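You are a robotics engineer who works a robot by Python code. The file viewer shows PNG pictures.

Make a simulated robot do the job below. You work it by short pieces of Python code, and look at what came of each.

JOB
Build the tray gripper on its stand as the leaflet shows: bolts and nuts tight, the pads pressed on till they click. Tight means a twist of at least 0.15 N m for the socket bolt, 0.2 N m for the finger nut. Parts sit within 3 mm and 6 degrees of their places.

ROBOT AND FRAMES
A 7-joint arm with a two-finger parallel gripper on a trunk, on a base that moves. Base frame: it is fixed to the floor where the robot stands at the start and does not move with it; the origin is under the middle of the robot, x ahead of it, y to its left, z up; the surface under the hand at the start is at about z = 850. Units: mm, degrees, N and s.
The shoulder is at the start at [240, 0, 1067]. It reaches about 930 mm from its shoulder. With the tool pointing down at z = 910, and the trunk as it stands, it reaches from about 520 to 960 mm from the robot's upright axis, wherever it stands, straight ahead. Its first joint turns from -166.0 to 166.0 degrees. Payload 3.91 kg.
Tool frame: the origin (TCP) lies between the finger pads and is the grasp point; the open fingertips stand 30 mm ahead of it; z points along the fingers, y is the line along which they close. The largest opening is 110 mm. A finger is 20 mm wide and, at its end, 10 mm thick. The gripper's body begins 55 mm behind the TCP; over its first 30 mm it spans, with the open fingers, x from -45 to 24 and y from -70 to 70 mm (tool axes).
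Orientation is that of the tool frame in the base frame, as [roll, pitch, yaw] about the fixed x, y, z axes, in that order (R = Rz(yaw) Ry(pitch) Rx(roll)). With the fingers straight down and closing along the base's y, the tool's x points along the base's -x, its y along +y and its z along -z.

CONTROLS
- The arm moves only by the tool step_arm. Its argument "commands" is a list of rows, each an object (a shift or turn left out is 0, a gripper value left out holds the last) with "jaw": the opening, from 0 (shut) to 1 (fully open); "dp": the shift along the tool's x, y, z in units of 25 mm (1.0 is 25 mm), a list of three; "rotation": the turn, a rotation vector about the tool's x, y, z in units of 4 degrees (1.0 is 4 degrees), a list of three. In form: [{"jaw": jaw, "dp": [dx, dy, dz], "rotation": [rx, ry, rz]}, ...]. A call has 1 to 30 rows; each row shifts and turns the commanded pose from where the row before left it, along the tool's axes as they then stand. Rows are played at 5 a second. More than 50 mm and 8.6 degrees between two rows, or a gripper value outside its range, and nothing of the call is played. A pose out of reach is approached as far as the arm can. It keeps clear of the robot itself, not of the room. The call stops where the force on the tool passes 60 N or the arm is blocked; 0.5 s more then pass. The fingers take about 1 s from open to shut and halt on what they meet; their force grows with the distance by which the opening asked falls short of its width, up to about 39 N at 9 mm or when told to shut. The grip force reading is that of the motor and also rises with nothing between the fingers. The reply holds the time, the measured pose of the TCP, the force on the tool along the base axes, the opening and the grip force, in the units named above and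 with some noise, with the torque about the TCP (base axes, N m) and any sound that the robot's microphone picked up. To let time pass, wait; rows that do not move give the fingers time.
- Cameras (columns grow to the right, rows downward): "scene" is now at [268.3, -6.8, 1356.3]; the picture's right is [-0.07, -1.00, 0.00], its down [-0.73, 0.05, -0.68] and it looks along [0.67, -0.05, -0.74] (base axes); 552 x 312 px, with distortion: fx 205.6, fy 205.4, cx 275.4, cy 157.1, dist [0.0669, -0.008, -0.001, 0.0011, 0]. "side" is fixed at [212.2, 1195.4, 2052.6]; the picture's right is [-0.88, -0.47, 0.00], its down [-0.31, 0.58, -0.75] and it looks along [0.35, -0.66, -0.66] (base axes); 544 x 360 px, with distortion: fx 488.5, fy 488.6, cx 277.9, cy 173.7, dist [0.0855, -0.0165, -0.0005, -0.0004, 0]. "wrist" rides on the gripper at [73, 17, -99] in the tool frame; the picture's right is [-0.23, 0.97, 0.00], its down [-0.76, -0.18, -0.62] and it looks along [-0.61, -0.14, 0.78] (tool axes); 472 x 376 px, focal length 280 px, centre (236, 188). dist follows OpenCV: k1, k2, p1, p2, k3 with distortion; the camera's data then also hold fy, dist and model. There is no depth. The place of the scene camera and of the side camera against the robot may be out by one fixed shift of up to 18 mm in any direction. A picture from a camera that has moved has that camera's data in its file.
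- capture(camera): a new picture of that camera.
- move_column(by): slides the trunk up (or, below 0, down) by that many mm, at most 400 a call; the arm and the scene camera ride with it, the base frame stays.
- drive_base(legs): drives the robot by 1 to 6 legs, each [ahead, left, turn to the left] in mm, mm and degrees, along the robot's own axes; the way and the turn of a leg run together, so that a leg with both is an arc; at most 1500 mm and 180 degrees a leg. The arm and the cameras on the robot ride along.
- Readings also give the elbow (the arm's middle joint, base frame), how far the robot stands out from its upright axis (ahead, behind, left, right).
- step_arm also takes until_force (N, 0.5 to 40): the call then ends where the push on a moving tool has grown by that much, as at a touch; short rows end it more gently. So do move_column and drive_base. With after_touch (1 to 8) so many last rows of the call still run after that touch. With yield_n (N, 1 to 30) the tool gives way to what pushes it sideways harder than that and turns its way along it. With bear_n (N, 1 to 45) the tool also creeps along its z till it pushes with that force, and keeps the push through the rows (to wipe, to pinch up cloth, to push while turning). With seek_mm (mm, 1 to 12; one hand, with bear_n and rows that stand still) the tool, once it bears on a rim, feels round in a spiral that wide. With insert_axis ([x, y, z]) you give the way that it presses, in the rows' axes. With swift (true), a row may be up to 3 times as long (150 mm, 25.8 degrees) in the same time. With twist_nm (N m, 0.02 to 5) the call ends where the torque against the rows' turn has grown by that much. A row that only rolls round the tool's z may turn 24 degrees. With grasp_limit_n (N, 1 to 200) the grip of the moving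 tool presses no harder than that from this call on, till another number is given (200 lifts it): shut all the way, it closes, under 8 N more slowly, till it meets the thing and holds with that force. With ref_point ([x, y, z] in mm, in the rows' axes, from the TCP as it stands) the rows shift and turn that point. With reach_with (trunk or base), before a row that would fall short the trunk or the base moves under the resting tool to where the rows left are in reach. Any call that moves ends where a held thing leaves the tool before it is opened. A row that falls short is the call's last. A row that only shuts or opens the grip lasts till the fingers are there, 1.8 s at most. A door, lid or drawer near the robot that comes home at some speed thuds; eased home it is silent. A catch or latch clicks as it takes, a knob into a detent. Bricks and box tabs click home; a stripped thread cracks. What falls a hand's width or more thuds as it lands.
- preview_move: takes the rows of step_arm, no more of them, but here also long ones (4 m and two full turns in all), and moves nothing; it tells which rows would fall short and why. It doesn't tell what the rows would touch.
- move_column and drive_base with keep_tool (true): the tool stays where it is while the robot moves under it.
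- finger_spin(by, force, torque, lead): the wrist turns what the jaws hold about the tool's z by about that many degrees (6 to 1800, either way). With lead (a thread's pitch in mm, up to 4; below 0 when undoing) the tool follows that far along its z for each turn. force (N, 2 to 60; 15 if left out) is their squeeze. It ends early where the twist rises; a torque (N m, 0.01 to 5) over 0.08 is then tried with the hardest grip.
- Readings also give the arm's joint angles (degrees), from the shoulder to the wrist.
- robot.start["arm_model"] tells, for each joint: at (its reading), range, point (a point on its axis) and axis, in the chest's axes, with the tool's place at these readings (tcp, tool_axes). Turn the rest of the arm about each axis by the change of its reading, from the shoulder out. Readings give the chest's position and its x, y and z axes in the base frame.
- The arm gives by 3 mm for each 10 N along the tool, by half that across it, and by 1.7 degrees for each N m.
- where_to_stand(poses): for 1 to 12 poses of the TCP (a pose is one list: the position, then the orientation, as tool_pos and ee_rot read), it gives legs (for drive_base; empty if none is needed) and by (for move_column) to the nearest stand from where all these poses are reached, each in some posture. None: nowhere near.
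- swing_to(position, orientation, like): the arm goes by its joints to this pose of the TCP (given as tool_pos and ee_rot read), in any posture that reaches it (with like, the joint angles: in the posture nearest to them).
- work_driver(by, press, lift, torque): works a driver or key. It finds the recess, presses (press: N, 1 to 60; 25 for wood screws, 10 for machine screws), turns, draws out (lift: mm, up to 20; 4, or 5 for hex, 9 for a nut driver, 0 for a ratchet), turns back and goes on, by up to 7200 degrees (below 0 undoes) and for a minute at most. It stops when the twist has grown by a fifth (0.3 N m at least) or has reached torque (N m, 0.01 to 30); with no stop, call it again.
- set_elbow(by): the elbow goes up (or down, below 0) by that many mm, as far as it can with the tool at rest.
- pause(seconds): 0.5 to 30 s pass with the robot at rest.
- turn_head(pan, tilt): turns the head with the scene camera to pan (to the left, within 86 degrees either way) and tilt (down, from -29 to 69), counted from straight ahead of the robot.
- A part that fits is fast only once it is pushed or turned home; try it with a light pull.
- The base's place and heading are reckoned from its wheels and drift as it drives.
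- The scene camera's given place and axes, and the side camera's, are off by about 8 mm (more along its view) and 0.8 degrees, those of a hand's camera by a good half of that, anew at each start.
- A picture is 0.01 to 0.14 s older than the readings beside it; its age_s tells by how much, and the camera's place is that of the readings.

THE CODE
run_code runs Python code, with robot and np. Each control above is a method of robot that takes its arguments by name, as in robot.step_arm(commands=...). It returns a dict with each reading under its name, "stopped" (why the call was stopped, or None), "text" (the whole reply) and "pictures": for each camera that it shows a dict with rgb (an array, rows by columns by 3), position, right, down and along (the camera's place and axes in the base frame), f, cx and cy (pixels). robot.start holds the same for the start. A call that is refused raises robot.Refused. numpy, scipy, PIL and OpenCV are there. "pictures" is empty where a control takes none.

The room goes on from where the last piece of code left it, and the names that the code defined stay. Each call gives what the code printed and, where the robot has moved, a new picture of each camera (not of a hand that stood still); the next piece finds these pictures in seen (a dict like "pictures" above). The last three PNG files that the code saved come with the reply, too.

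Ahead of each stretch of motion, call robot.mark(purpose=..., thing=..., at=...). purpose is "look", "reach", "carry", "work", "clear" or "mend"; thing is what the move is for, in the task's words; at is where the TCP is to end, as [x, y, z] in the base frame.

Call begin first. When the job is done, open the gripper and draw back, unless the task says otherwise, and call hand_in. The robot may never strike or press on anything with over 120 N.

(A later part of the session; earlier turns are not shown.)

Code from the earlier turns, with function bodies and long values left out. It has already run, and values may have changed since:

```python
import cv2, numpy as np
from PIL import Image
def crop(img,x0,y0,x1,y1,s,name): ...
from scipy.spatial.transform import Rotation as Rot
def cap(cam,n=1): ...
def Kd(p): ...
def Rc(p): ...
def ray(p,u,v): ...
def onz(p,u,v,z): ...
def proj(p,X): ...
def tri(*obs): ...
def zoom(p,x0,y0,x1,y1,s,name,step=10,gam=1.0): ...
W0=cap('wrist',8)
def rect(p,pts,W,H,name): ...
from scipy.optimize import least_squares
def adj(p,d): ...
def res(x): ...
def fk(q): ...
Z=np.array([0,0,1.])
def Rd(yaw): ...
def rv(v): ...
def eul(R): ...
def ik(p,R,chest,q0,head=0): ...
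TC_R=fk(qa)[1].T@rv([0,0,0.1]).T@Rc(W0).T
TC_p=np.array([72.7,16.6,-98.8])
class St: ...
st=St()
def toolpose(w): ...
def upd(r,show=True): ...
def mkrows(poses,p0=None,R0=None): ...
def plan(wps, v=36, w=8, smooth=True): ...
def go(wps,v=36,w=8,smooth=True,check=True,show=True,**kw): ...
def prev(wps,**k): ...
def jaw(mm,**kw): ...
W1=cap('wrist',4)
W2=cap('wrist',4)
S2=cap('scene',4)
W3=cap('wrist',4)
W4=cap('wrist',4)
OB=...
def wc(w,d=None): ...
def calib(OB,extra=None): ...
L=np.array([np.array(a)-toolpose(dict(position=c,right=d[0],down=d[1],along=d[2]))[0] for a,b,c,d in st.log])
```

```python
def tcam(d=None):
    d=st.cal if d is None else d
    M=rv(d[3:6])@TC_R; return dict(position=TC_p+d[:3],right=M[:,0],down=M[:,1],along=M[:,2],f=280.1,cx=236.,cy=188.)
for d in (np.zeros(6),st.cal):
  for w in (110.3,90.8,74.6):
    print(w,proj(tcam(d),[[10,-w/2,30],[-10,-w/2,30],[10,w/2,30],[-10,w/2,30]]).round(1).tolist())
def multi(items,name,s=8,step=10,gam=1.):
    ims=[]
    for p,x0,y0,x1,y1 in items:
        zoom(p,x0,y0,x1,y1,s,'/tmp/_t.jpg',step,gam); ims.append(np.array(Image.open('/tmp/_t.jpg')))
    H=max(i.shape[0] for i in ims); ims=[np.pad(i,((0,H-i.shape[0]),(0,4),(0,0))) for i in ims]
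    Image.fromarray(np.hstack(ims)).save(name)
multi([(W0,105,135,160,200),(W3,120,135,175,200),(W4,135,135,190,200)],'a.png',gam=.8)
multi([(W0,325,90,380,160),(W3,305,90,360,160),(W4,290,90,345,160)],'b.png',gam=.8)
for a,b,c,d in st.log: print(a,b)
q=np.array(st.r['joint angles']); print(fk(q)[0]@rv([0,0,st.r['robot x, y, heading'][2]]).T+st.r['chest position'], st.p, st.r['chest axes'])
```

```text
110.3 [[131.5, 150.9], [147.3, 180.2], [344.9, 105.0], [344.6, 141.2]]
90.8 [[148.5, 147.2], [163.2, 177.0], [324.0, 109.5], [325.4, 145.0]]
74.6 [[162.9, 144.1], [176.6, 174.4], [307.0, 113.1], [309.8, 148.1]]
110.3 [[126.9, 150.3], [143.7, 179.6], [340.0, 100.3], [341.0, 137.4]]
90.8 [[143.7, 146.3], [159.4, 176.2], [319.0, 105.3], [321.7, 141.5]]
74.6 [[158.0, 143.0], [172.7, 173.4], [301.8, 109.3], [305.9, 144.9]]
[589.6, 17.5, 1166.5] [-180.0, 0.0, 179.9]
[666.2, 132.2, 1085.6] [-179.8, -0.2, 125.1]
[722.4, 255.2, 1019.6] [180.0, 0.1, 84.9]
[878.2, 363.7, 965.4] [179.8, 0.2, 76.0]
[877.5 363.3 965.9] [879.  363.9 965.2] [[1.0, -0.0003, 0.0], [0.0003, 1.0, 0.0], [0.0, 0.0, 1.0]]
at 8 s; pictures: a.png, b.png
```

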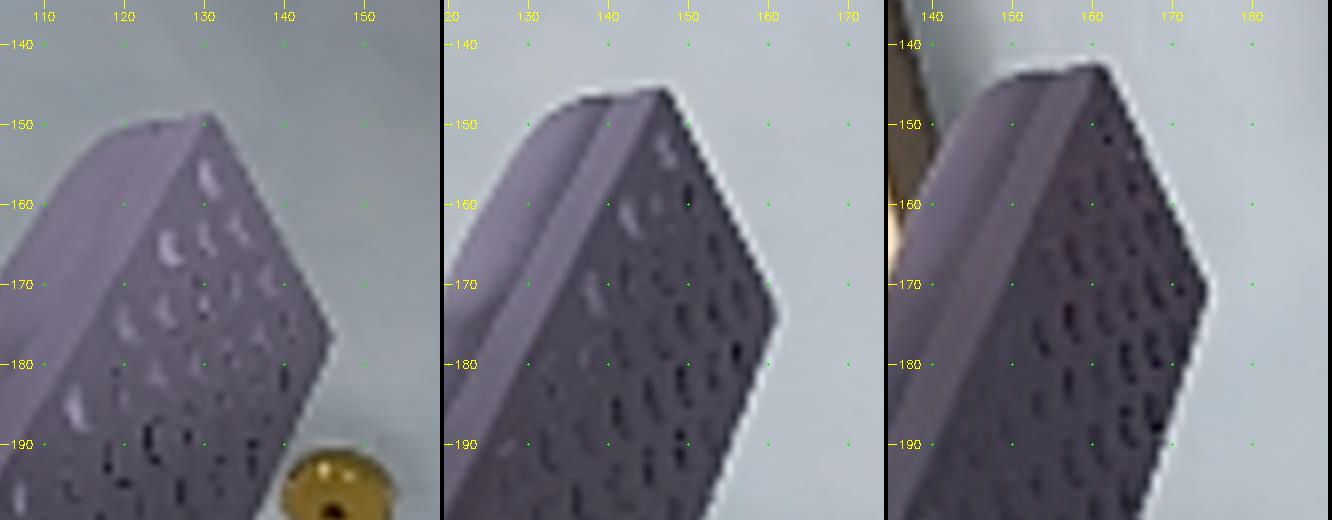

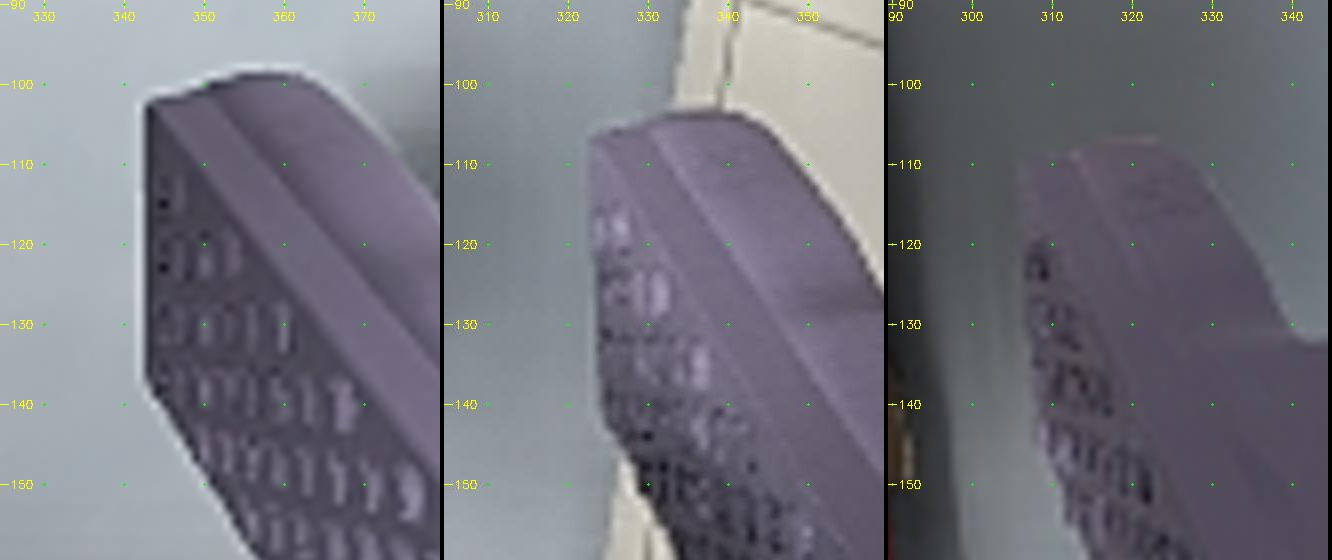

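```python
TC_p=np.array([73.1,17.05,-98.8]); upd(st.r,False); st.log.pop()
FT=[(110,[(130.8,148.5),(146.3,177),(342.5,102.3),(342.5,137.4)]),(90.4,[(147.3,145.3),(161.5,173.7),(322.5,106.6),(324,141.6)]),(74.8,[(161.6,142.4),(174.9,171),(305.8,109.8),(308.6,144.5)])]
def fing(d):
    r=[]
    for w,uv in FT:
        a=9.7;r+=list(((proj(tcam(d),[[a,-w/2,30],[-a,-w/2,30],[a,w/2,30],[-a,w/2,30]])-uv)/0.8).ravel())
    return np.array(r)
st.cal=calib(OB,fing); print(fing(st.cal)*.8)
w=wc(W4)
for z in (862,865,868,871):
    h=[onz(w,*uv,z) for uv in [(234.3,53.2),(252.2,133.7),(262.4,179.4),(238.5,196.3),(292.5,186.1)]]
    print(z,h[0],h[1],h[2],np.linalg.norm(h[0]-h[1]).round(2),np.linalg.norm(h[2]-h[0]).round(2),np.linalg.norm(h[3]-h[4]).round(2),np.degrees(np.arctan2(*(h[0]-h[2])[1::-1])))
```

```text
[-3.21, 1.31, -1.26, 0.18, 0.49, 0.63, 1.21, -0.91, 0.09] [0.39, 0.22, 0.33, 0.07, 0.12, 0.08, 0.38, 0.37, 0.29] 25.21818616187436 56
holeL [718.1 262.1 896.6] [0.3 0.3 0.9]
holeR [678.7 115.6 896.5] [0.3 0.3 0.8]
pinRt [690.5 159.6 914.1] [0.3 0.3 0.7]
pinLt [706.2 217.6 914.6] [0.3 0.3 0.7]
scrNR [637.  137.3 855.4] [0.4 0.4 0.9]
scrNL [671.3 264.3 855.6] [0.4 0.3 1. ]
scrFR [725.8 112.9 854.3] [0.3 0.5 1.1]
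cNR [651.  108.6 896.2] [0.3 0.3 0.9]
cNL [697.7 281.  894.1] [0.3 0.3 0.9]
cFL [745.5 269.  896.6] [0.3 0.2 1. ]
cFR [698.9  95.9 897.6] [0.3 0.5 0.9]
bNR [626.4 131.1 854.2] [0.4 0.4 0.9]
bFR [731.9 102.8 853.9] [0.3 0.4 1. ]
keyL [658.7 -24.9 864.4] [1.2 0.5 2.5]
lfRB [ 702.2 -186.9  852.8] [1.6 1.3 2.9]
nutR [ 745.5 -312.8  858.6] [2.1 2.3 3. ]
[-0.2  0.7 -0.   0.8  0.1 -1.   0.6 -0.4  0.2  0.1  0.6  0.8 -0.9 -0.6 -0.3 -0.6 -0.3 -0.1  0.1  0.8 -0.6 -0.1 -0.  -0.4]
862 [890.6 388.  862. ] [875.4 328.7 862. ] [863.8 283.4 862. ] 61.19 107.97 51.03 75.63346676197257
865 [890.9 388.6 865. ] [875.9 330.2 865. ] [864.5 285.5 865. ] 60.28 106.37 50.27 75.63346676197266
868 [891.2 389.2 868. ] [876.5 331.7 868. ] [865.2 287.7 868. ] 59.38 104.78 49.52 75.6334667619726
871 [891.6 389.8 871. ] [877.  333.1 871. ] [866.  289.8 871. ] 58.48 103.18 48.77 75.63346676197257
at 8 s; pictures: none, as the robot has not moved
```

```python
robot.mark(purpose='reach',thing='red plate',at=[883.5,359.8,889])
go([([883.5,359.8,915],Rd(75.6),68),([883.5,359.8,889],Rd(75.6),68,15)])
W5=cap('wrist',4)
zoom(W5,130,0,345,240,5,'a.png')
```

```text
t 9.2 p [883.9 359.2 888.8] e [179.9  -0.5  75.6] F [0.5, 0.3, -0.7] T [0.02, -0.02, -0.05] w 67.5 g 0.1 stop None
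   q [10.6, 97.3, -96.0, 70.2, -81.1, 86.4, -16.6] elb [667.2, 67.2, 1109.3] chest [209.2, 98.8, 1066.8]
at 9 s; pictures: scene, wrist, side, a.png
```

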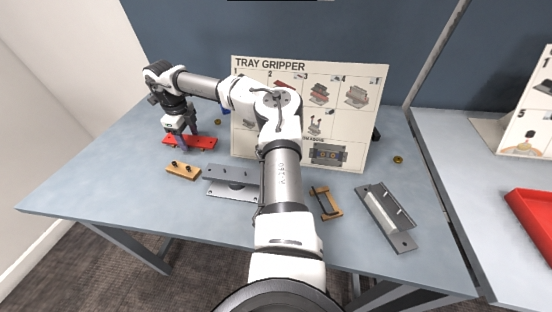

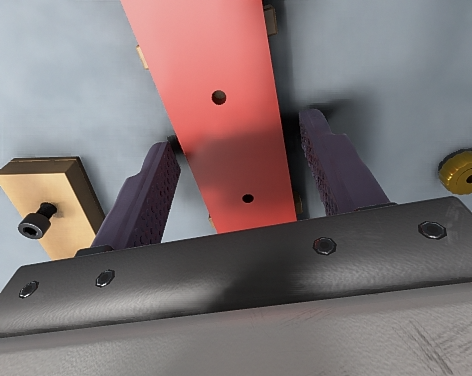

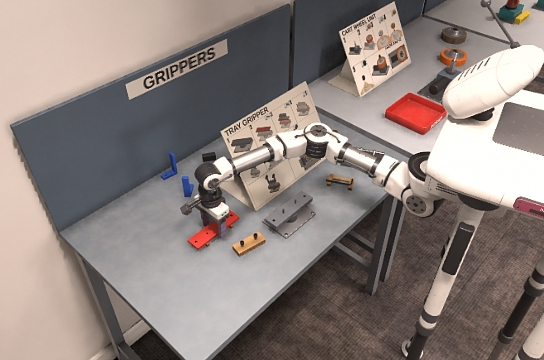

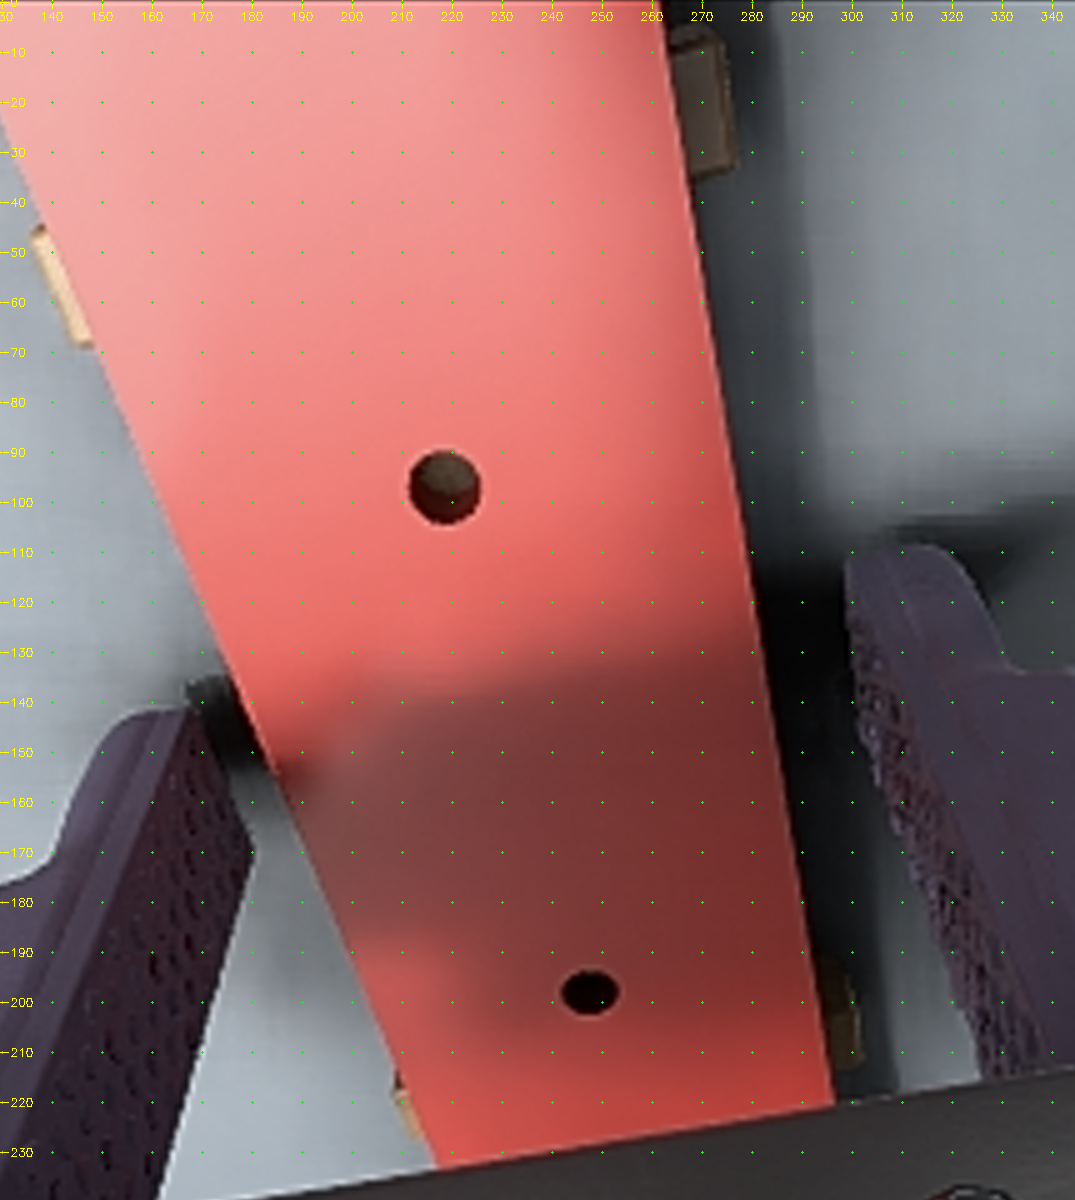

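```python
from scipy.ndimage import map_coordinates
def circfit(w,c,r,n=np.array([0,0,1.]),span=1.5,ch=None,sign=0,arc=(0,360),fixr=False,it=3):
    img=w['rgb'].astype(float); g=img.mean(2) if ch is None else img@np.array(ch,float)
    c=np.array(c,float); n=np.array(n,float); e1=np.array([1.,0,0])-n*n[0]; e1/=np.linalg.norm(e1); e2=np.cross(n,e1)
    for k in range(it):
        pts=[]
        for a in np.radians(np.linspace(*arc,48,endpoint=False)):
            d=np.cos(a)*e1+np.sin(a)*e2; rr=np.linspace(r-span,r+span,41)
            uv=proj(w,c+rr[:,None]*d); v=map_coordinates(g,[uv[:,1],uv[:,0]],order=3,mode='nearest'); dv=np.gradient(v)
            dv=np.abs(dv) if sign==0 else dv*sign
            i=np.argmax(dv); pts.append([rr[i]*np.cos(a),rr[i]*np.sin(a)])
        pts=np.array(pts); s=least_squares(lambda x:np.linalg.norm(pts-x[:2],axis=1)-(r if fixr else x[2]),[0,0,r],loss='soft_l1',f_scale=0.1)
        c=c+s.x[0]*e1+s.x[1]*e2; r=s.x[2]; span=max(span*.7,0.8)
    return c,round(2*float(r),2),proj(w,c)[0],round(float(np.std(s.fun)),2)
np.set_printoptions(precision=2)
OB['red2']=[(W4,234.3,53.2),(W5,218.6,97.1)]; OB['red3']=[(W4,252.2,133.7),(W5,247.7,198)]
for k in('red2','red3'):
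    X,e=tri(*[(wc(w),u,v) for w,u,v in OB[k]]); print(k,X,e,[circfit(wc(w),X,3.3,ch=[1,0,0]) for w,u,v in OB[k]])
jaw(0,grasp_limit_n=25)
W6=cap('wrist',4)
robot.mark(purpose='carry',thing='red plate',at=[698.4,188.7,926])
go([(st.p+[0,0,75],Rd(75.6),None,25),([706,217,962],Rd(75.0))])
W7=cap('wrist',4)
multi([(W6,130,0,320,240),(W7,130,0,320,240)],'a.png',s=4)
```

```text
red2 [892.74 390.49 877.81] [0.7, 0.7] [(array([892.23, 390.95, 877.81]), 6.05, array([234.29,  53.47]), 0.08), (array([893.1 , 389.89, 877.81]), 5.91, array([218.5 ,  97.19]), 0.06)]
red3 [877.74 333.92 873.09] [0.4, 0.4] [(array([877.39, 333.93, 873.09]), 6.03, array([252.3 , 133.95]), 0.07), (array([877.91, 333.69, 873.09]), 6.07, array([247.53, 198.12]), 0.06)]
t 10.6 p [883.94 359.53 888.99] e [179.98  -0.48  75.59] F [-0.3, 0.3, -0.5] T [0.03, 0.01, -0.01] w 49.2 g 21.8 stop None
   q [10.5, 97.3, -96.0, 70.0, -81.0, 86.5, -16.6] elb [665.8, 71.6, 1111.0] chest [209.2, 98.9, 1066.8] mean force: [-0.04, 0.17, -0.15]
t 13.5 p [705.14 219.3  962.93] e [-179.87   -0.01   75.13] F [0.2, 0.6, -1.5] T [0.02, 0.03, -0.02] w 49.2 g 21.3 stop None
   q [45.0, 106.1, -83.2, 119.0, -72.5, 88.0, -0.4] elb [575.7, -120.0, 1170.0] chest [209.2, 98.9, 1066.8]
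at 13 s; pictures: scene, wrist, side, a.png
```

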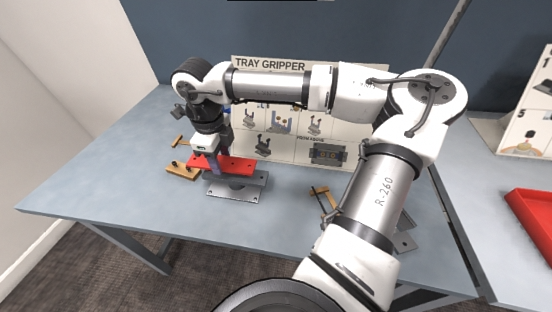

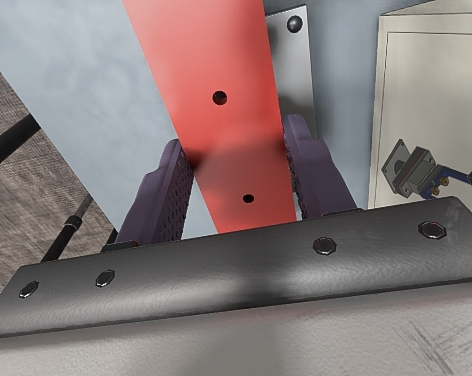

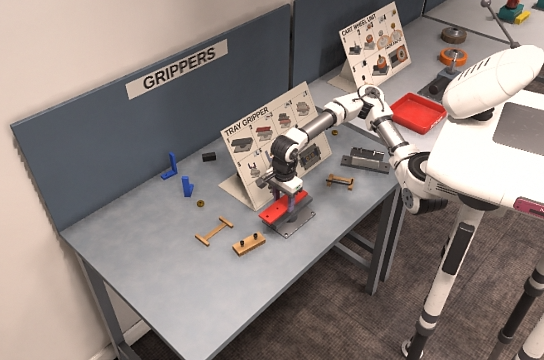

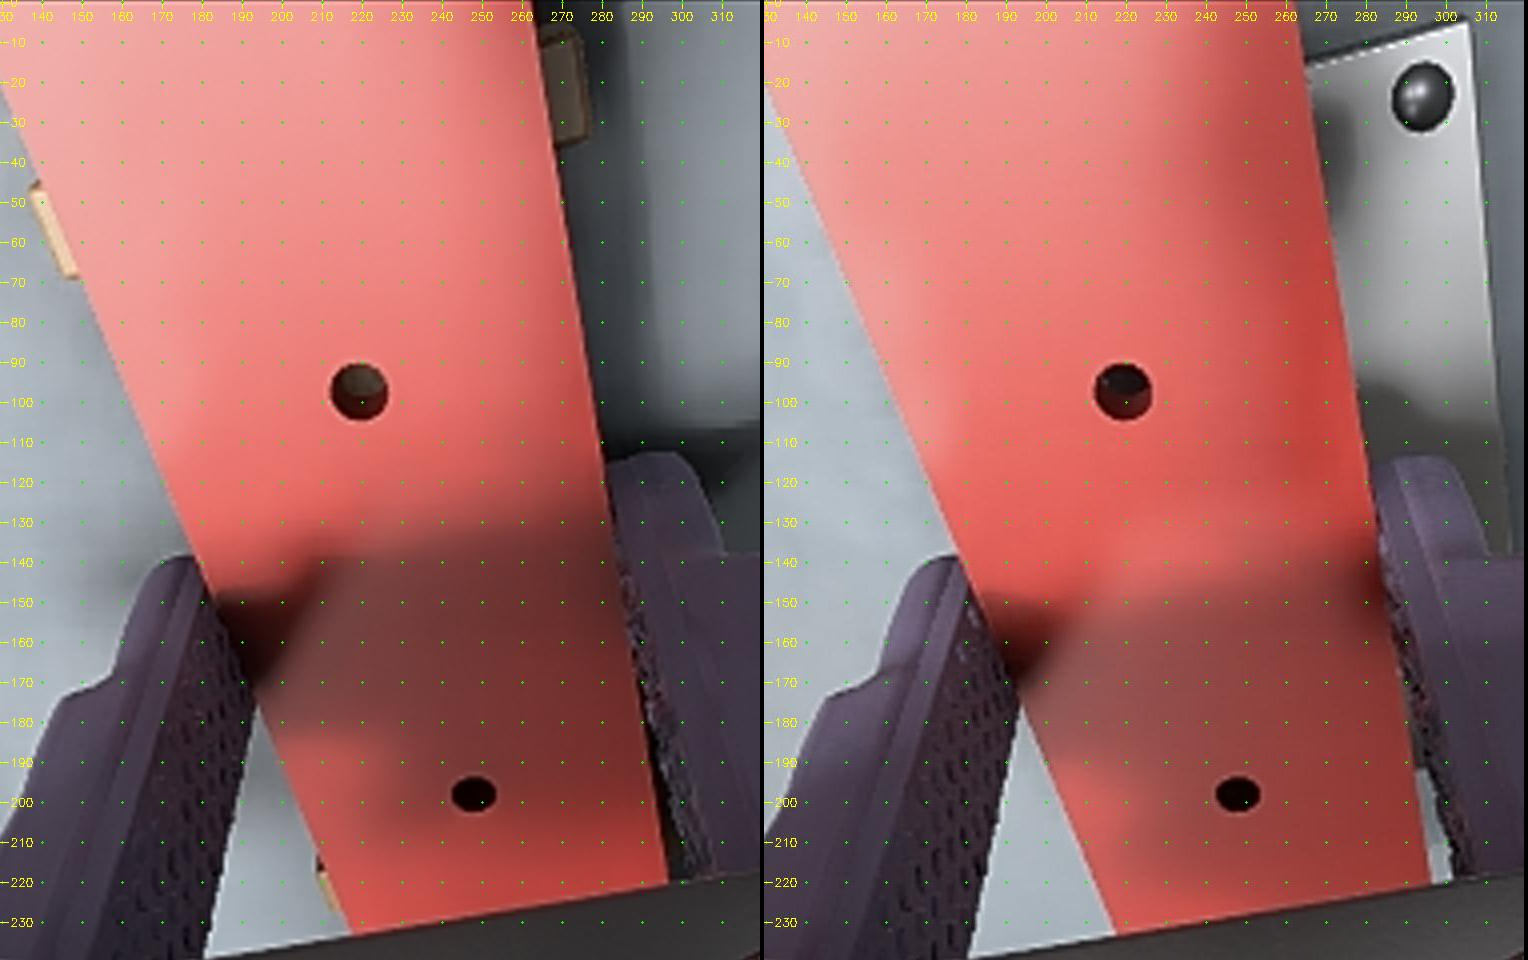

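```python
def tw(w): 
    q=tcam(); q['rgb']=w['rgb']; return q
for z in (22,23,24,25):
    t=tw(W7); h=[circfit(t,onz(t,*uv,z),3.3,ch=[1,0,0]) for uv in [(219.3,97.3),(247.9,198)]]
    e=[onz(t,*uv,z) for uv in [(218,232.5),(129.5,21),(296.5,220.5),(262.5,0)]]
    print(z,h[0][:2],h[1][:2],np.linalg.norm(h[0][0]-h[1][0]),[a[1].round(2) for a in e])
OB.pop('red2');OB.pop('red3')
for nm,a,b,z in [('scrFL',(279.4,71.8),(294.3,23.5),855.5),('bFL',(288.7,61.2),(305.7,5.4),854.3),('lfLB',(338,76.5),(378.5,17),852)]:
    print(nm,onz(wc(W3),*a,z),onz(wc(W7),*b,z),tri((wc(W3),)+a,(wc(W7),)+b))
for w_ in (W4,W5):
    print([onz(wc(w_),*uv,866) for uv in ([(234.3,53.47),(252.3,133.95)] if w_ is W4 else [(218.5,97.2),(247.5,198.1)])])
zoom(W7,360,0,472,220,5,'a.png')
```

```text
22 (array([28.01, -0.08, 22.  ]), 6.44) (array([-31.83,  -0.22,  22.  ]), 6.37) 59.839270058268625 [np.float64(-24.76), np.float64(-25.0), np.float64(24.67), np.float64(25.0)]
23 (array([27.67, -0.24, 23.  ]), 6.49) (array([-32.67,  -0.37,  23.  ]), 6.42) 60.333210804298915 [np.float64(-25.12), np.float64(-25.36), np.float64(24.72), np.float64(25.05)]
24 (array([27.32, -0.39, 24.  ]), 6.54) (array([-33.49,  -0.52,  24.  ]), 6.47) 60.817635918843266 [np.float64(-25.47), np.float64(-25.71), np.float64(24.77), np.float64(25.11)]
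25 (array([26.98, -0.54, 25.  ]), 6.6) (array([-34.33,  -0.68,  25.  ]), 6.53) 61.31189540911762 [np.float64(-25.82), np.float64(-26.07), np.float64(24.82), np.float64(25.16)]
scrFL [760.19 240.69 855.5 ] [759.22 239.99 855.5 ] (array([760.29, 238.13, 846.9 ]), [0.3, 0.3])
bFL [770.18 246.49 854.3 ] [769.2  245.58 854.3 ] (array([770.78, 243.74, 844.43]), [0.3, 0.3])
lfLB [810.74 217.99 852.  ] [808.5  216.66 852.  ] (array([815.56, 209.81, 830.61]), [0.3, 0.3])
[array([890.94, 388.64, 866.  ]), array([876.09, 330.45, 866.  ])]
[array([890.4 , 386.54, 866.  ]), array([875.43, 328.34, 866.  ])]
at 13 s; pictures: a.png
```

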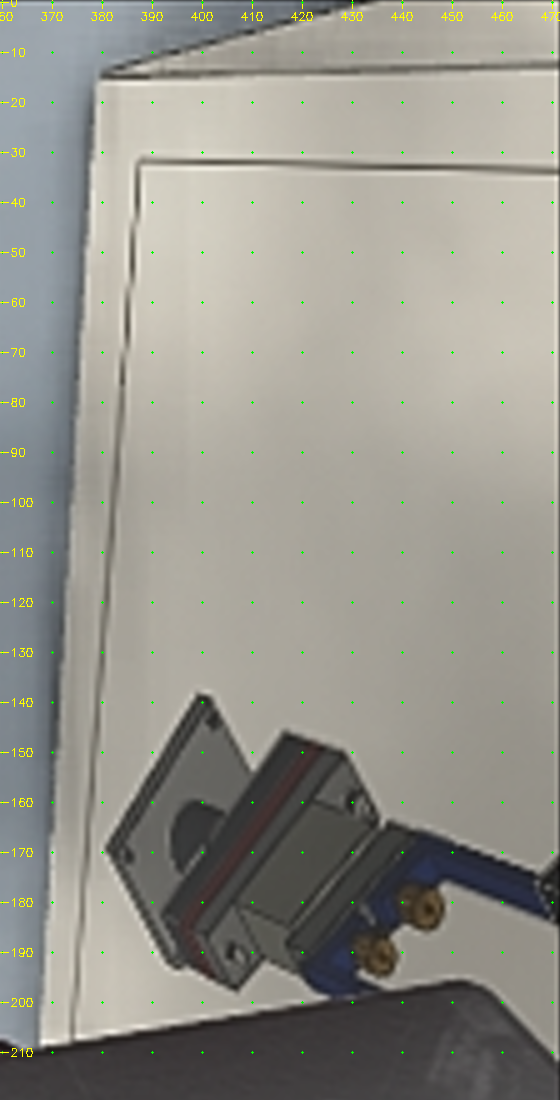

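```python
SC=np.array([698.0,188.3,896.5]); SY=75.0
def sp(a=0,b=0,z=0): return SC+a*Rd(SY)[:,0]+b*Rd(SY)[:,1]+z*Z
R=Rd(SY+0.1); off=np.array([-2.15,-0.2,22.4])
go([(sp(z=26)-R@off,R)],v=20)
W8=cap('wrist',6)
zoom(W8,195,75,245,125,20,'a.png',step=5,gam=.7)
print(proj(wc(W8),[sp(30,0,18),sp(-30,0,18)]), st.p+st.R@off-SC)
```

```text
t 14.7 p [699.8  188.   944.87] e [-179.76    0.07   74.67] F [-0.7, 0.0, -0.9] T [0.03, -0.03, 0.02] w 49.2 g 21.5 stop None
   q [50.0, 104.6, -84.4, 122.5, -74.5, 86.8, -1.9] elb [556.4, -143.2, 1161.2] chest [209.2, 98.9, 1066.8]
[[215.53  88.19]
 [244.86 187.28]] [ 0.93 -2.32 25.97]
at 15 s; pictures: scene, wrist, side, a.png
```

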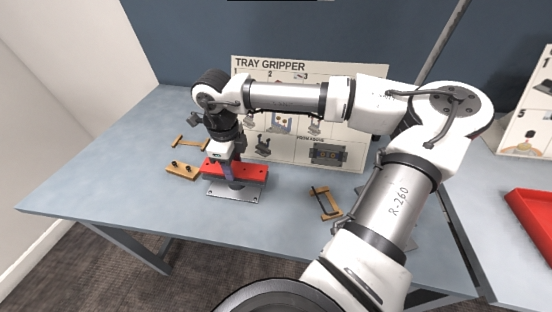

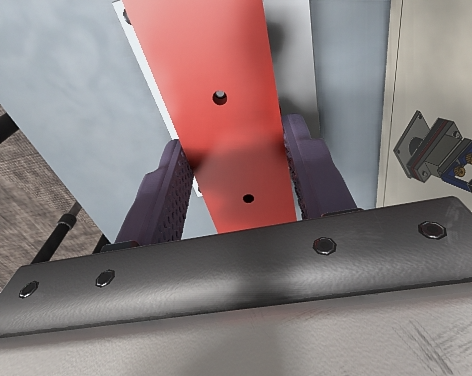

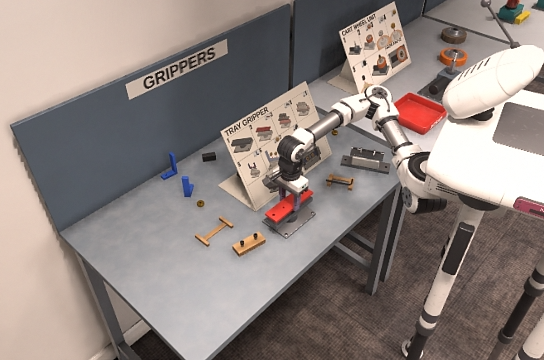

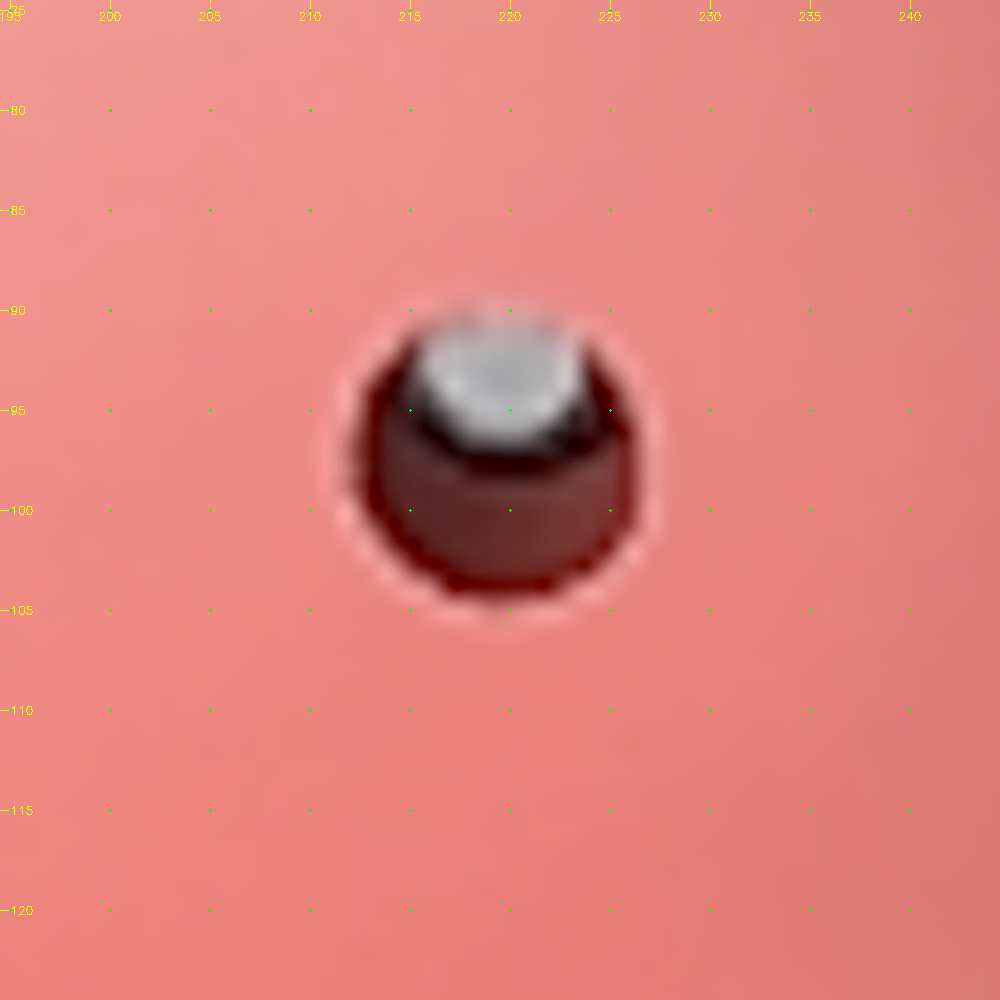

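```python
t=tw(W8)
for z in (29,30.4,32): print(onz(t,219.4,92.6,z))
print(onz(wc(W8),219.4,92.6,914.4), sp(30,0,18), st.r['tool_pos'],st.r['ee_rot'])
def linefit(w,a,b,z,span=3,n=25,ch=None,sign=0):
    img=w['rgb'].astype(float); g=img.mean(2) if ch is None else img@np.array(ch,float)
    a=np.array(a,float);b=np.array(b,float);d=(b-a)/np.linalg.norm(b-a);nn=np.array([-d[1],d[0]]);P=[]
    for s in np.linspace(0,1,n):
        uv=a+(b-a)*s+np.linspace(-span,span,61)[:,None]*nn
        dv=np.gradient(map_coordinates(g,[uv[:,1],uv[:,0]],order=3,mode='nearest')); dv=np.abs(dv) if sign==0 else dv*sign
        P.append(onz(w,*uv[np.argmax(dv)],z))
    P=np.array(P); l=cv2.fitLine(P[:,:2].astype(np.float32),cv2.DIST_L1,0,.001,.001).ravel()
    return np.array([l[2],l[3],z]),round(float(np.degrees(np.arctan2(l[1],l[0]))),2)
print(linefit(wc(W8),(309,10),(317.5,125),854.3), linefit(wc(W8),(116,12),(167,128),854.3))
print(linefit(wc(W8),(264,10),(279,110),922.5,ch=[1,-.5,-.5]), linefit(wc(W8),(126,12),(177,133),922.5,ch=[1,-.5,-.5]))
```

```text
[27.89 -0.48 29.  ]
[27.43 -0.68 30.4 ]
[26.91 -0.92 32.  ]
[706.25 214.62 914.4 ] [705.76 217.28 914.5 ] [697.5, 190.0, 943.9] [-179.7, 0.1, 74.6]
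(array([755.54, 187.81, 854.3 ]), 75.18) (array([657.91, 244.83, 854.3 ]), 75.12)
(array([734.02, 219.22, 922.5 ]), 74.67) (array([688.64, 241.95, 922.5 ]), 74.63)
at 15 s; pictures: none, as the robot has not moved
```

```python
def rel(dx=0,dy=0,dz=0): return st.p+st.R@np.array([dx,dy,dz],float)
R=Rd(eul(st.R)[2]+0.5); p=rel(-0.45,-0.3,0.5)
go([(p,R,None,2),(p-Z*5,R,None,2.5),(p-Z*21,R,None,4)],smooth=False,until_force=5)
W9=cap('wrist',4); print(st.r['tool_pos'], st.r['pictures'].keys())
zoom(W9,130,0,345,240,5,'a.png')
```

```text
t 16.2 p [698.22 189.19 937.98] e [179.65  -0.56  75.33] F [1.2, 3.3, -2.3] T [0.04, -0.02, -0.01] w 49.2 g 21.4 stop stopped in row 5: the force on the tool changed by as much as was asked; the commanded pose now lies on the row's line, as far along as the tool got
   q [50.4, 104.1, -85.0, 123.3, -75.8, 85.8, -2.1] elb [556.3, -146.7, 1156.3] chest [209.3, 99.0, 1066.7] stopped in row 5: the force on the tool changed by as much as was asked; the commanded pose now lies on the row's line, as far along as the tool got
[697.7, 188.1, 938.7] dict_keys([])
at 16 s; pictures: scene, wrist, side, a.png
```

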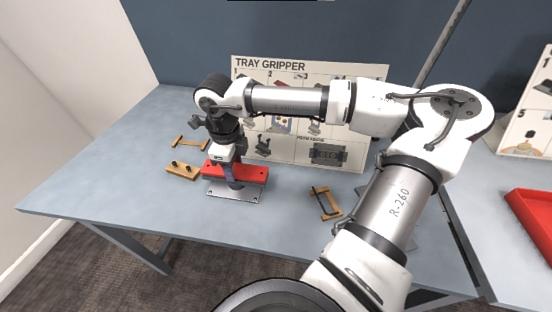

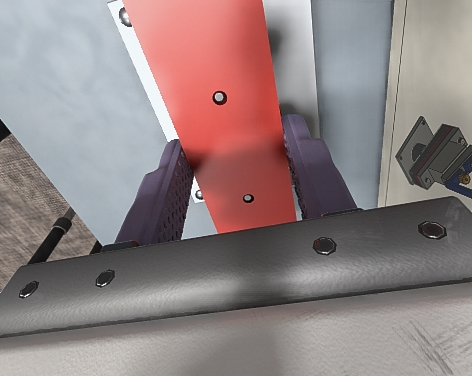

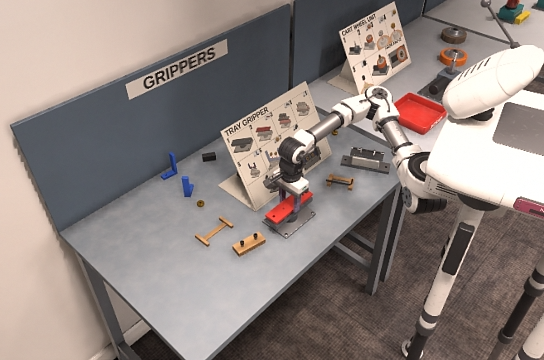

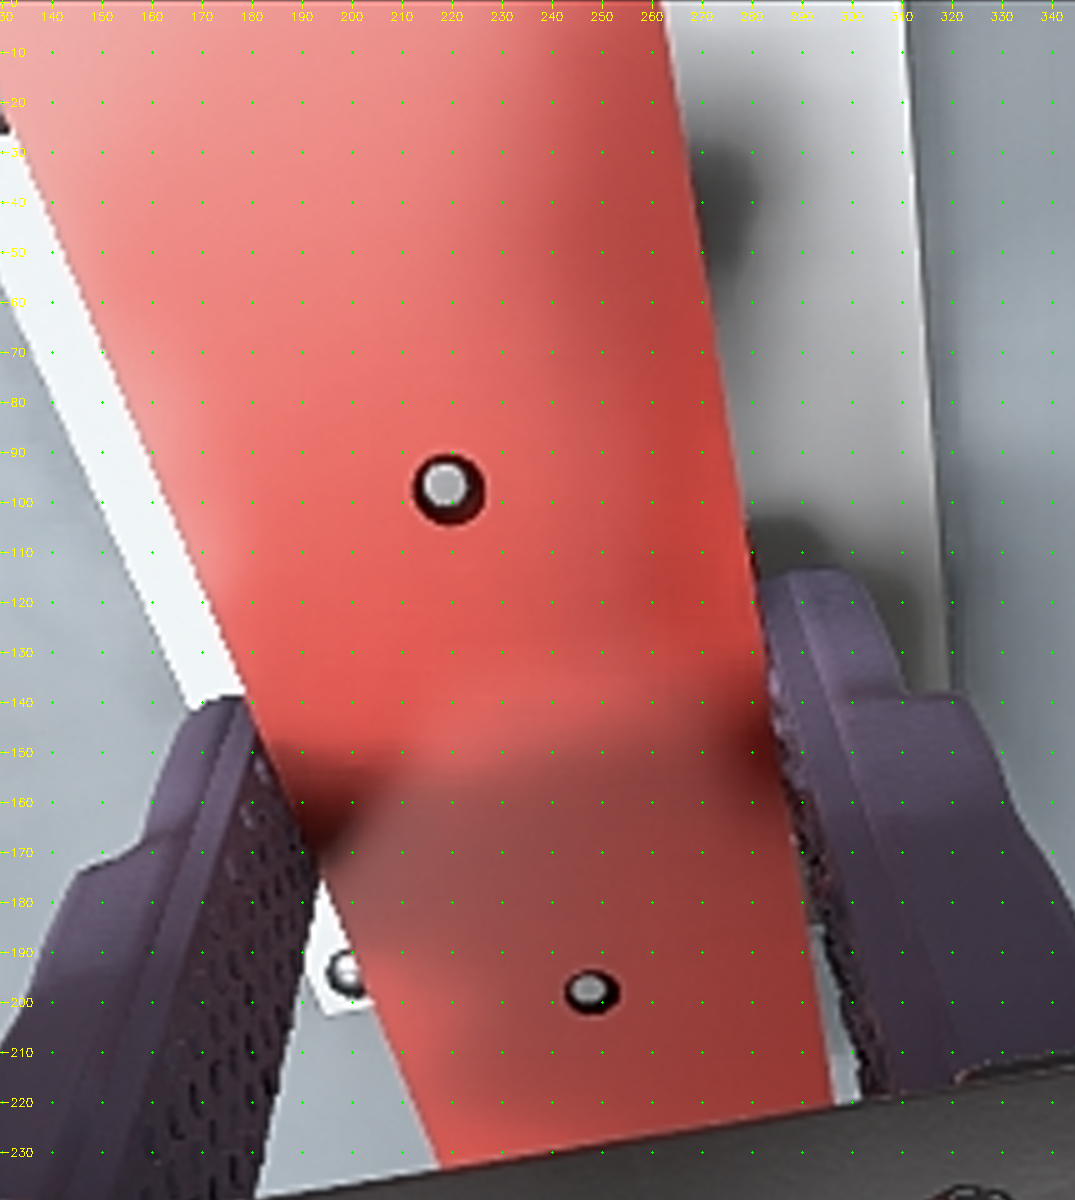

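```python
p=st.p+[0.1,0.5,-1]
go([(p,None,None,3),(p-Z*13,None,None,3)],smooth=False,until_force=7)
W9=cap('wrist',4); print(st.r['tool_pos'])
zoom(W9,130,0,345,240,5,'a.png')
```

```text
t 17.9 p [698.82 189.23 929.8 ] e [179.96  -0.15  75.15] F [0.0, 0.1, -0.1] T [0.01, 0.03, -0.01] w 49.2 g 20.7 stop stopped in row 5: the force on the tool changed by as much as was asked; the commanded pose now lies on the row's line, as far along as the tool got
   q [50.0, 103.7, -86.2, 123.2, -76.6, 85.5, -1.8] elb [563.2, -147.0, 1154.5] chest [209.2, 98.9, 1066.7] stopped in row 5: the force on the tool changed by as much as was asked; the commanded pose now lies on the row's line, as far along as the tool got
[697.8, 188.5, 930.2]
at 18 s; pictures: scene, wrist, side, a.png
```

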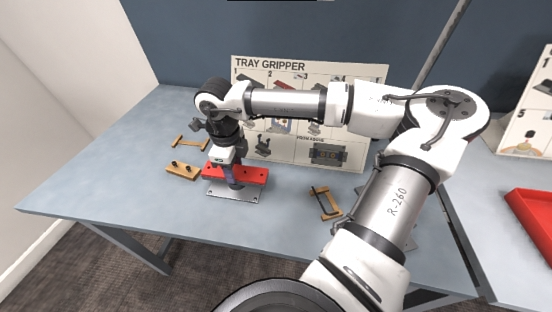

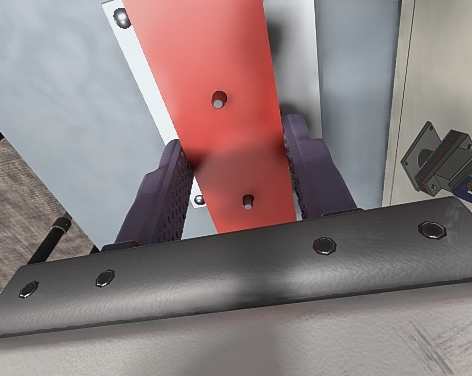

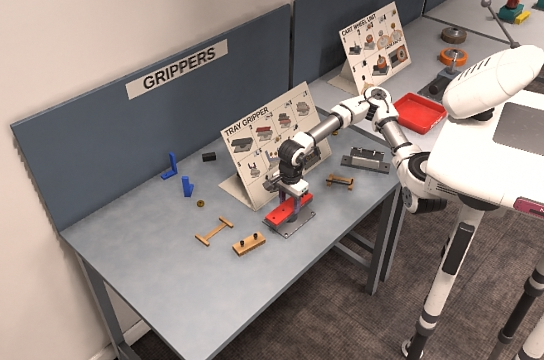

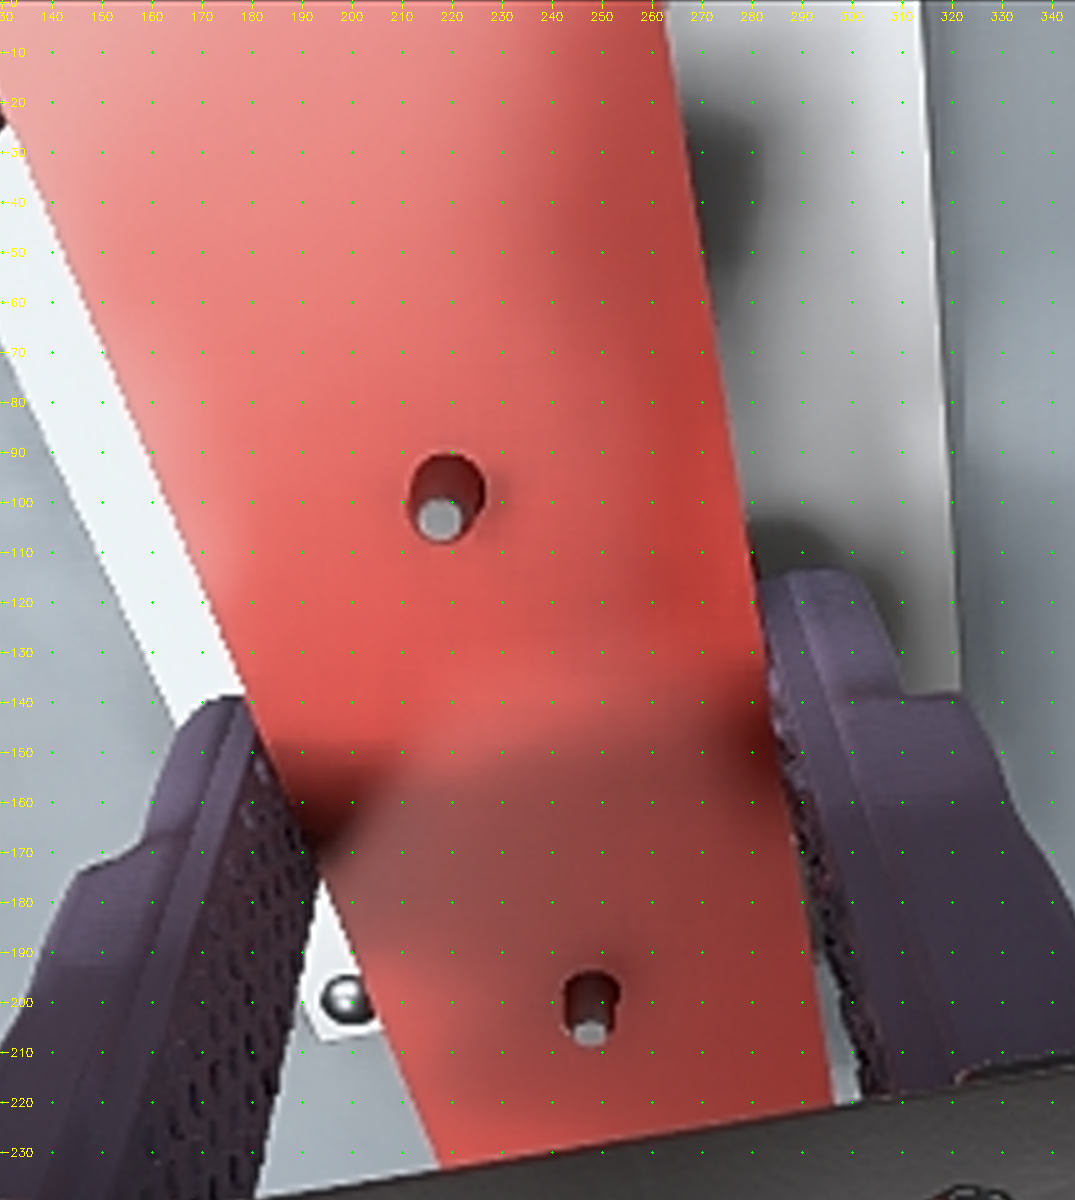

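```python
def upd(r,show=True):
    st.r=r; w=robot.capture(camera='wrist')['pictures']['wrist']; p1,R1=toolpose(w)
    p2=np.array(r['tool_pos']); R2=Rot.from_euler('xyz',r['ee_rot'],degrees=True).as_matrix()
    Hc=np.array(r['chest axes']).T; a,b,_=fk(np.array(r['joint angles'])); p3=Hc@a+r['chest position']
    st.p=(p1+p2+p3)/3; st.R=Rot.from_matrix([R1,R2]).mean().as_matrix()
    st.log.append((p1,p2,p3))
    if show:
        extra=[l for l in r['text'].split('\n') if l!=r['stopped'] and not l.startswith(('t:','tool_pos','ee_rot','contact_force','ft_torque','width','grip_force','joint','elbow','trunk tr','robot x','stands','chest','head pan'))]
        print('t',r['t'],'p',st.p,'e',eul(st.R),'F',r['contact_force'],'T',r['ft_torque'],'w',r['width'],'g',r['grip_force'],'stop',r['stopped'])
        print('   q',r['joint angles'],'elb',r['elbow'],'chest',r['chest position'],'d',(p1-p3).round(1),(p2-p3).round(1),*extra)
    return r
def wcap(n=4):
    w=cap('wrist',n); w['position']=st.p+st.R@TC_p; w['right'],w['down'],w['along']=(st.R@TC_R).T; return w
robot.mark(purpose='clear',thing='red plate',at=[698,189,1000])
jaw(66)
W10=wcap()
robot.mark(purpose='reach',thing='gripper body',at=[570,-187,905])
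wps=[(st.p+[0,0,70],None,None),([640,0,1020],Rd(45),80)]
prev(wps); go(wps)
W11=wcap(); S11=cap('scene',4)
zoom(W10,130,0,345,240,4,'a.png')
```

```text
t 18.6 p [699.21 189.59 929.9 ] e [179.95  -0.13  75.04] F [-0.1, -0.4, -0.2] T [0.0, 0.01, 0.02] w 66.3 g 0.2 stop None
   q [49.9, 103.7, -86.2, 123.0, -76.6, 85.5, -2.0] elb [561.3, -145.7, 1153.4] chest [209.2, 98.8, 1066.8] d [ 0.2  1.2 -1.3] [-0.8  1.5 -0.6] mean force: [-0.8, 0.52, 0.3]
every row is in reach
t 21.1 p [ 640.41   -0.87 1022.51] e [179.64   0.18  45.22] F [-0.4, -0.1, -0.3] T [-0.01, -0.01, -0.02] w 80.4 g 0.1 stop None
   q [84.9, 106.4, -69.8, 127.7, -65.1, 95.4, 1.7] elb [373.8, -235.0, 1177.6] chest [209.1, 98.8, 1066.8] d [0.7 1.2 0.9] [-0.1  1.  -0.3]
at 21 s; pictures: scene, wrist, side, a.png
```

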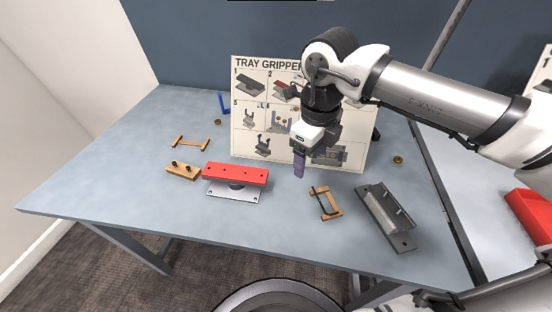

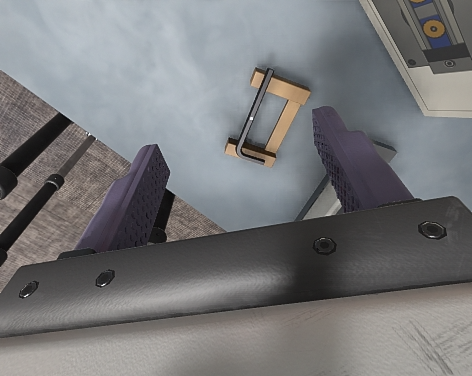

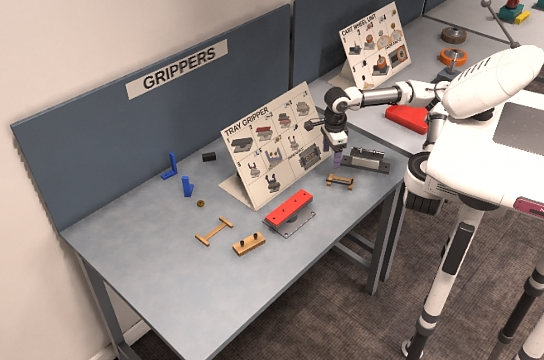

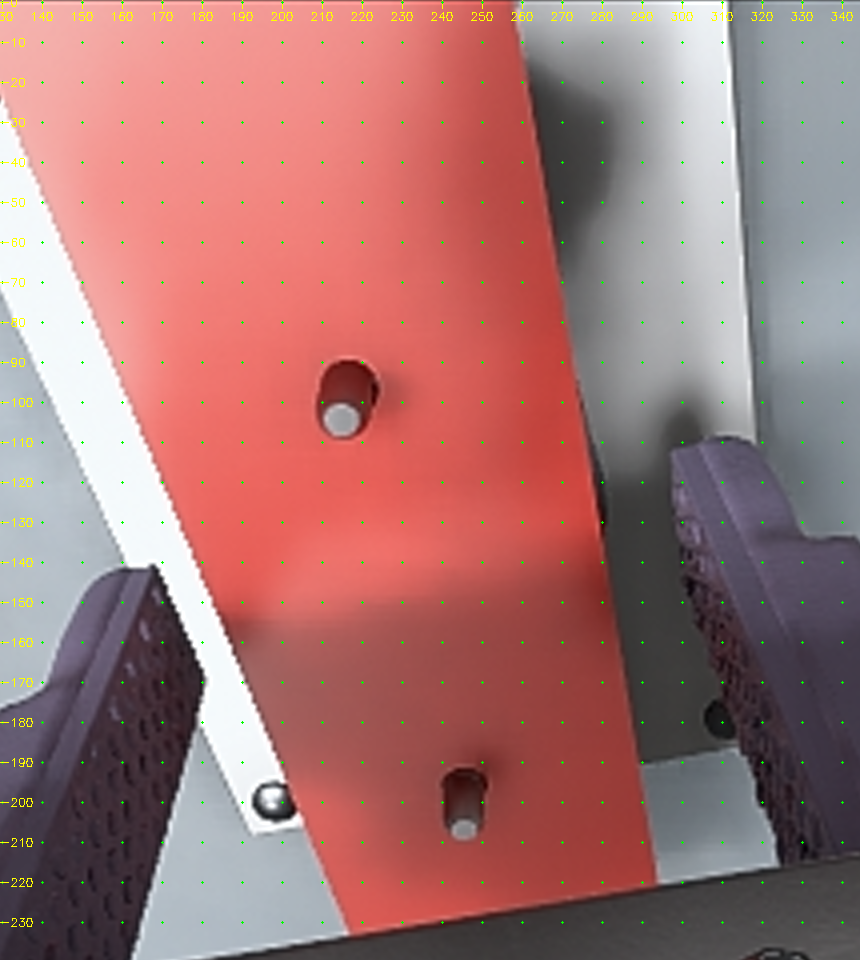

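```python
def fkw(q,chest,h=0.02):
    a,b,_=fk(np.array(q)); H=rv([0,0,h]); return H@a+chest,H@b
def camat(p,R):
    M=R@rv(st.cal[3:])@TC_R; return dict(position=p+R@(TC_p+st.cal[:3]),right=M[:,0],down=M[:,1],along=M[:,2],f=280.1,cx=236.,cy=188.)
for q,uv,w in [([37.9,108.5,-78.4,110.4,-68.7,94.0,-9.7],(230.6,142.3),W3),([50.0,104.6,-84.4,122.5,-74.5,86.8,-1.9],(219.4,92.6),W8),([50.4,104.1,-85.0,123.3,-75.8,85.8,-2.1],(218.6,96.4),None),([50.0,103.7,-86.2,123.2,-76.6,85.5,-1.8],(217.6,103.3),W9),([49.9,103.7,-86.2,123.0,-76.6,85.5,-2.0],(214.9,104.3),W10)]:
    p,R=fkw(q,np.array([209.2,98.9,1066.8])); print(onz(camat(p,R),*uv,914.4),eul(R), None if w is None else onz(wc(w),*uv,914.4))
wps=[([590,-183,1005],Rd(12),80)]
prev(wps); go(wps)
W12=wcap(); S12=cap('scene',4)
zoom(W12,150,0,320,240,5,'a.png')
zoom(W11,215,55,320,175,9,'b.png')
zoom(W11,385,0,472,80,10,'c.png')
```

```text
[704.44 217.62 914.4 ] [179.94   0.11  84.86] [706.15 217.44 914.4 ]
[704.08 216.01 914.4 ] [-179.78   -0.     74.71] [706.25 214.62 914.4 ]
[704.12 216.19 914.4 ] [179.68  -0.57  75.21] None
[705.01 215.89 914.4 ] [179.87  -0.14  74.98] [705.56 216.55 914.4 ]
[704.73 216.37 914.4 ] [179.85  -0.19  75.09] [704.75 217.03 914.4 ]
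every row is in reach
t 23.0 p [ 588.55 -182.52 1002.6 ] e [-179.74   -0.3    12.25] F [0.3, 0.0, 0.3] T [-0.03, 0.03, 0.0] w 80.4 g 0.0 stop None
   q [107.5, 101.8, -74.1, 119.9, -71.4, 97.1, 3.1] elb [235.0, -245.3, 1150.9] chest [209.2, 98.8, 1066.8] d [ 0.   0.9 -0.6] [-1.1  0.2  0. ]
at 23 s; pictures: scene, wrist, side, a.png, b.png, c.png
```

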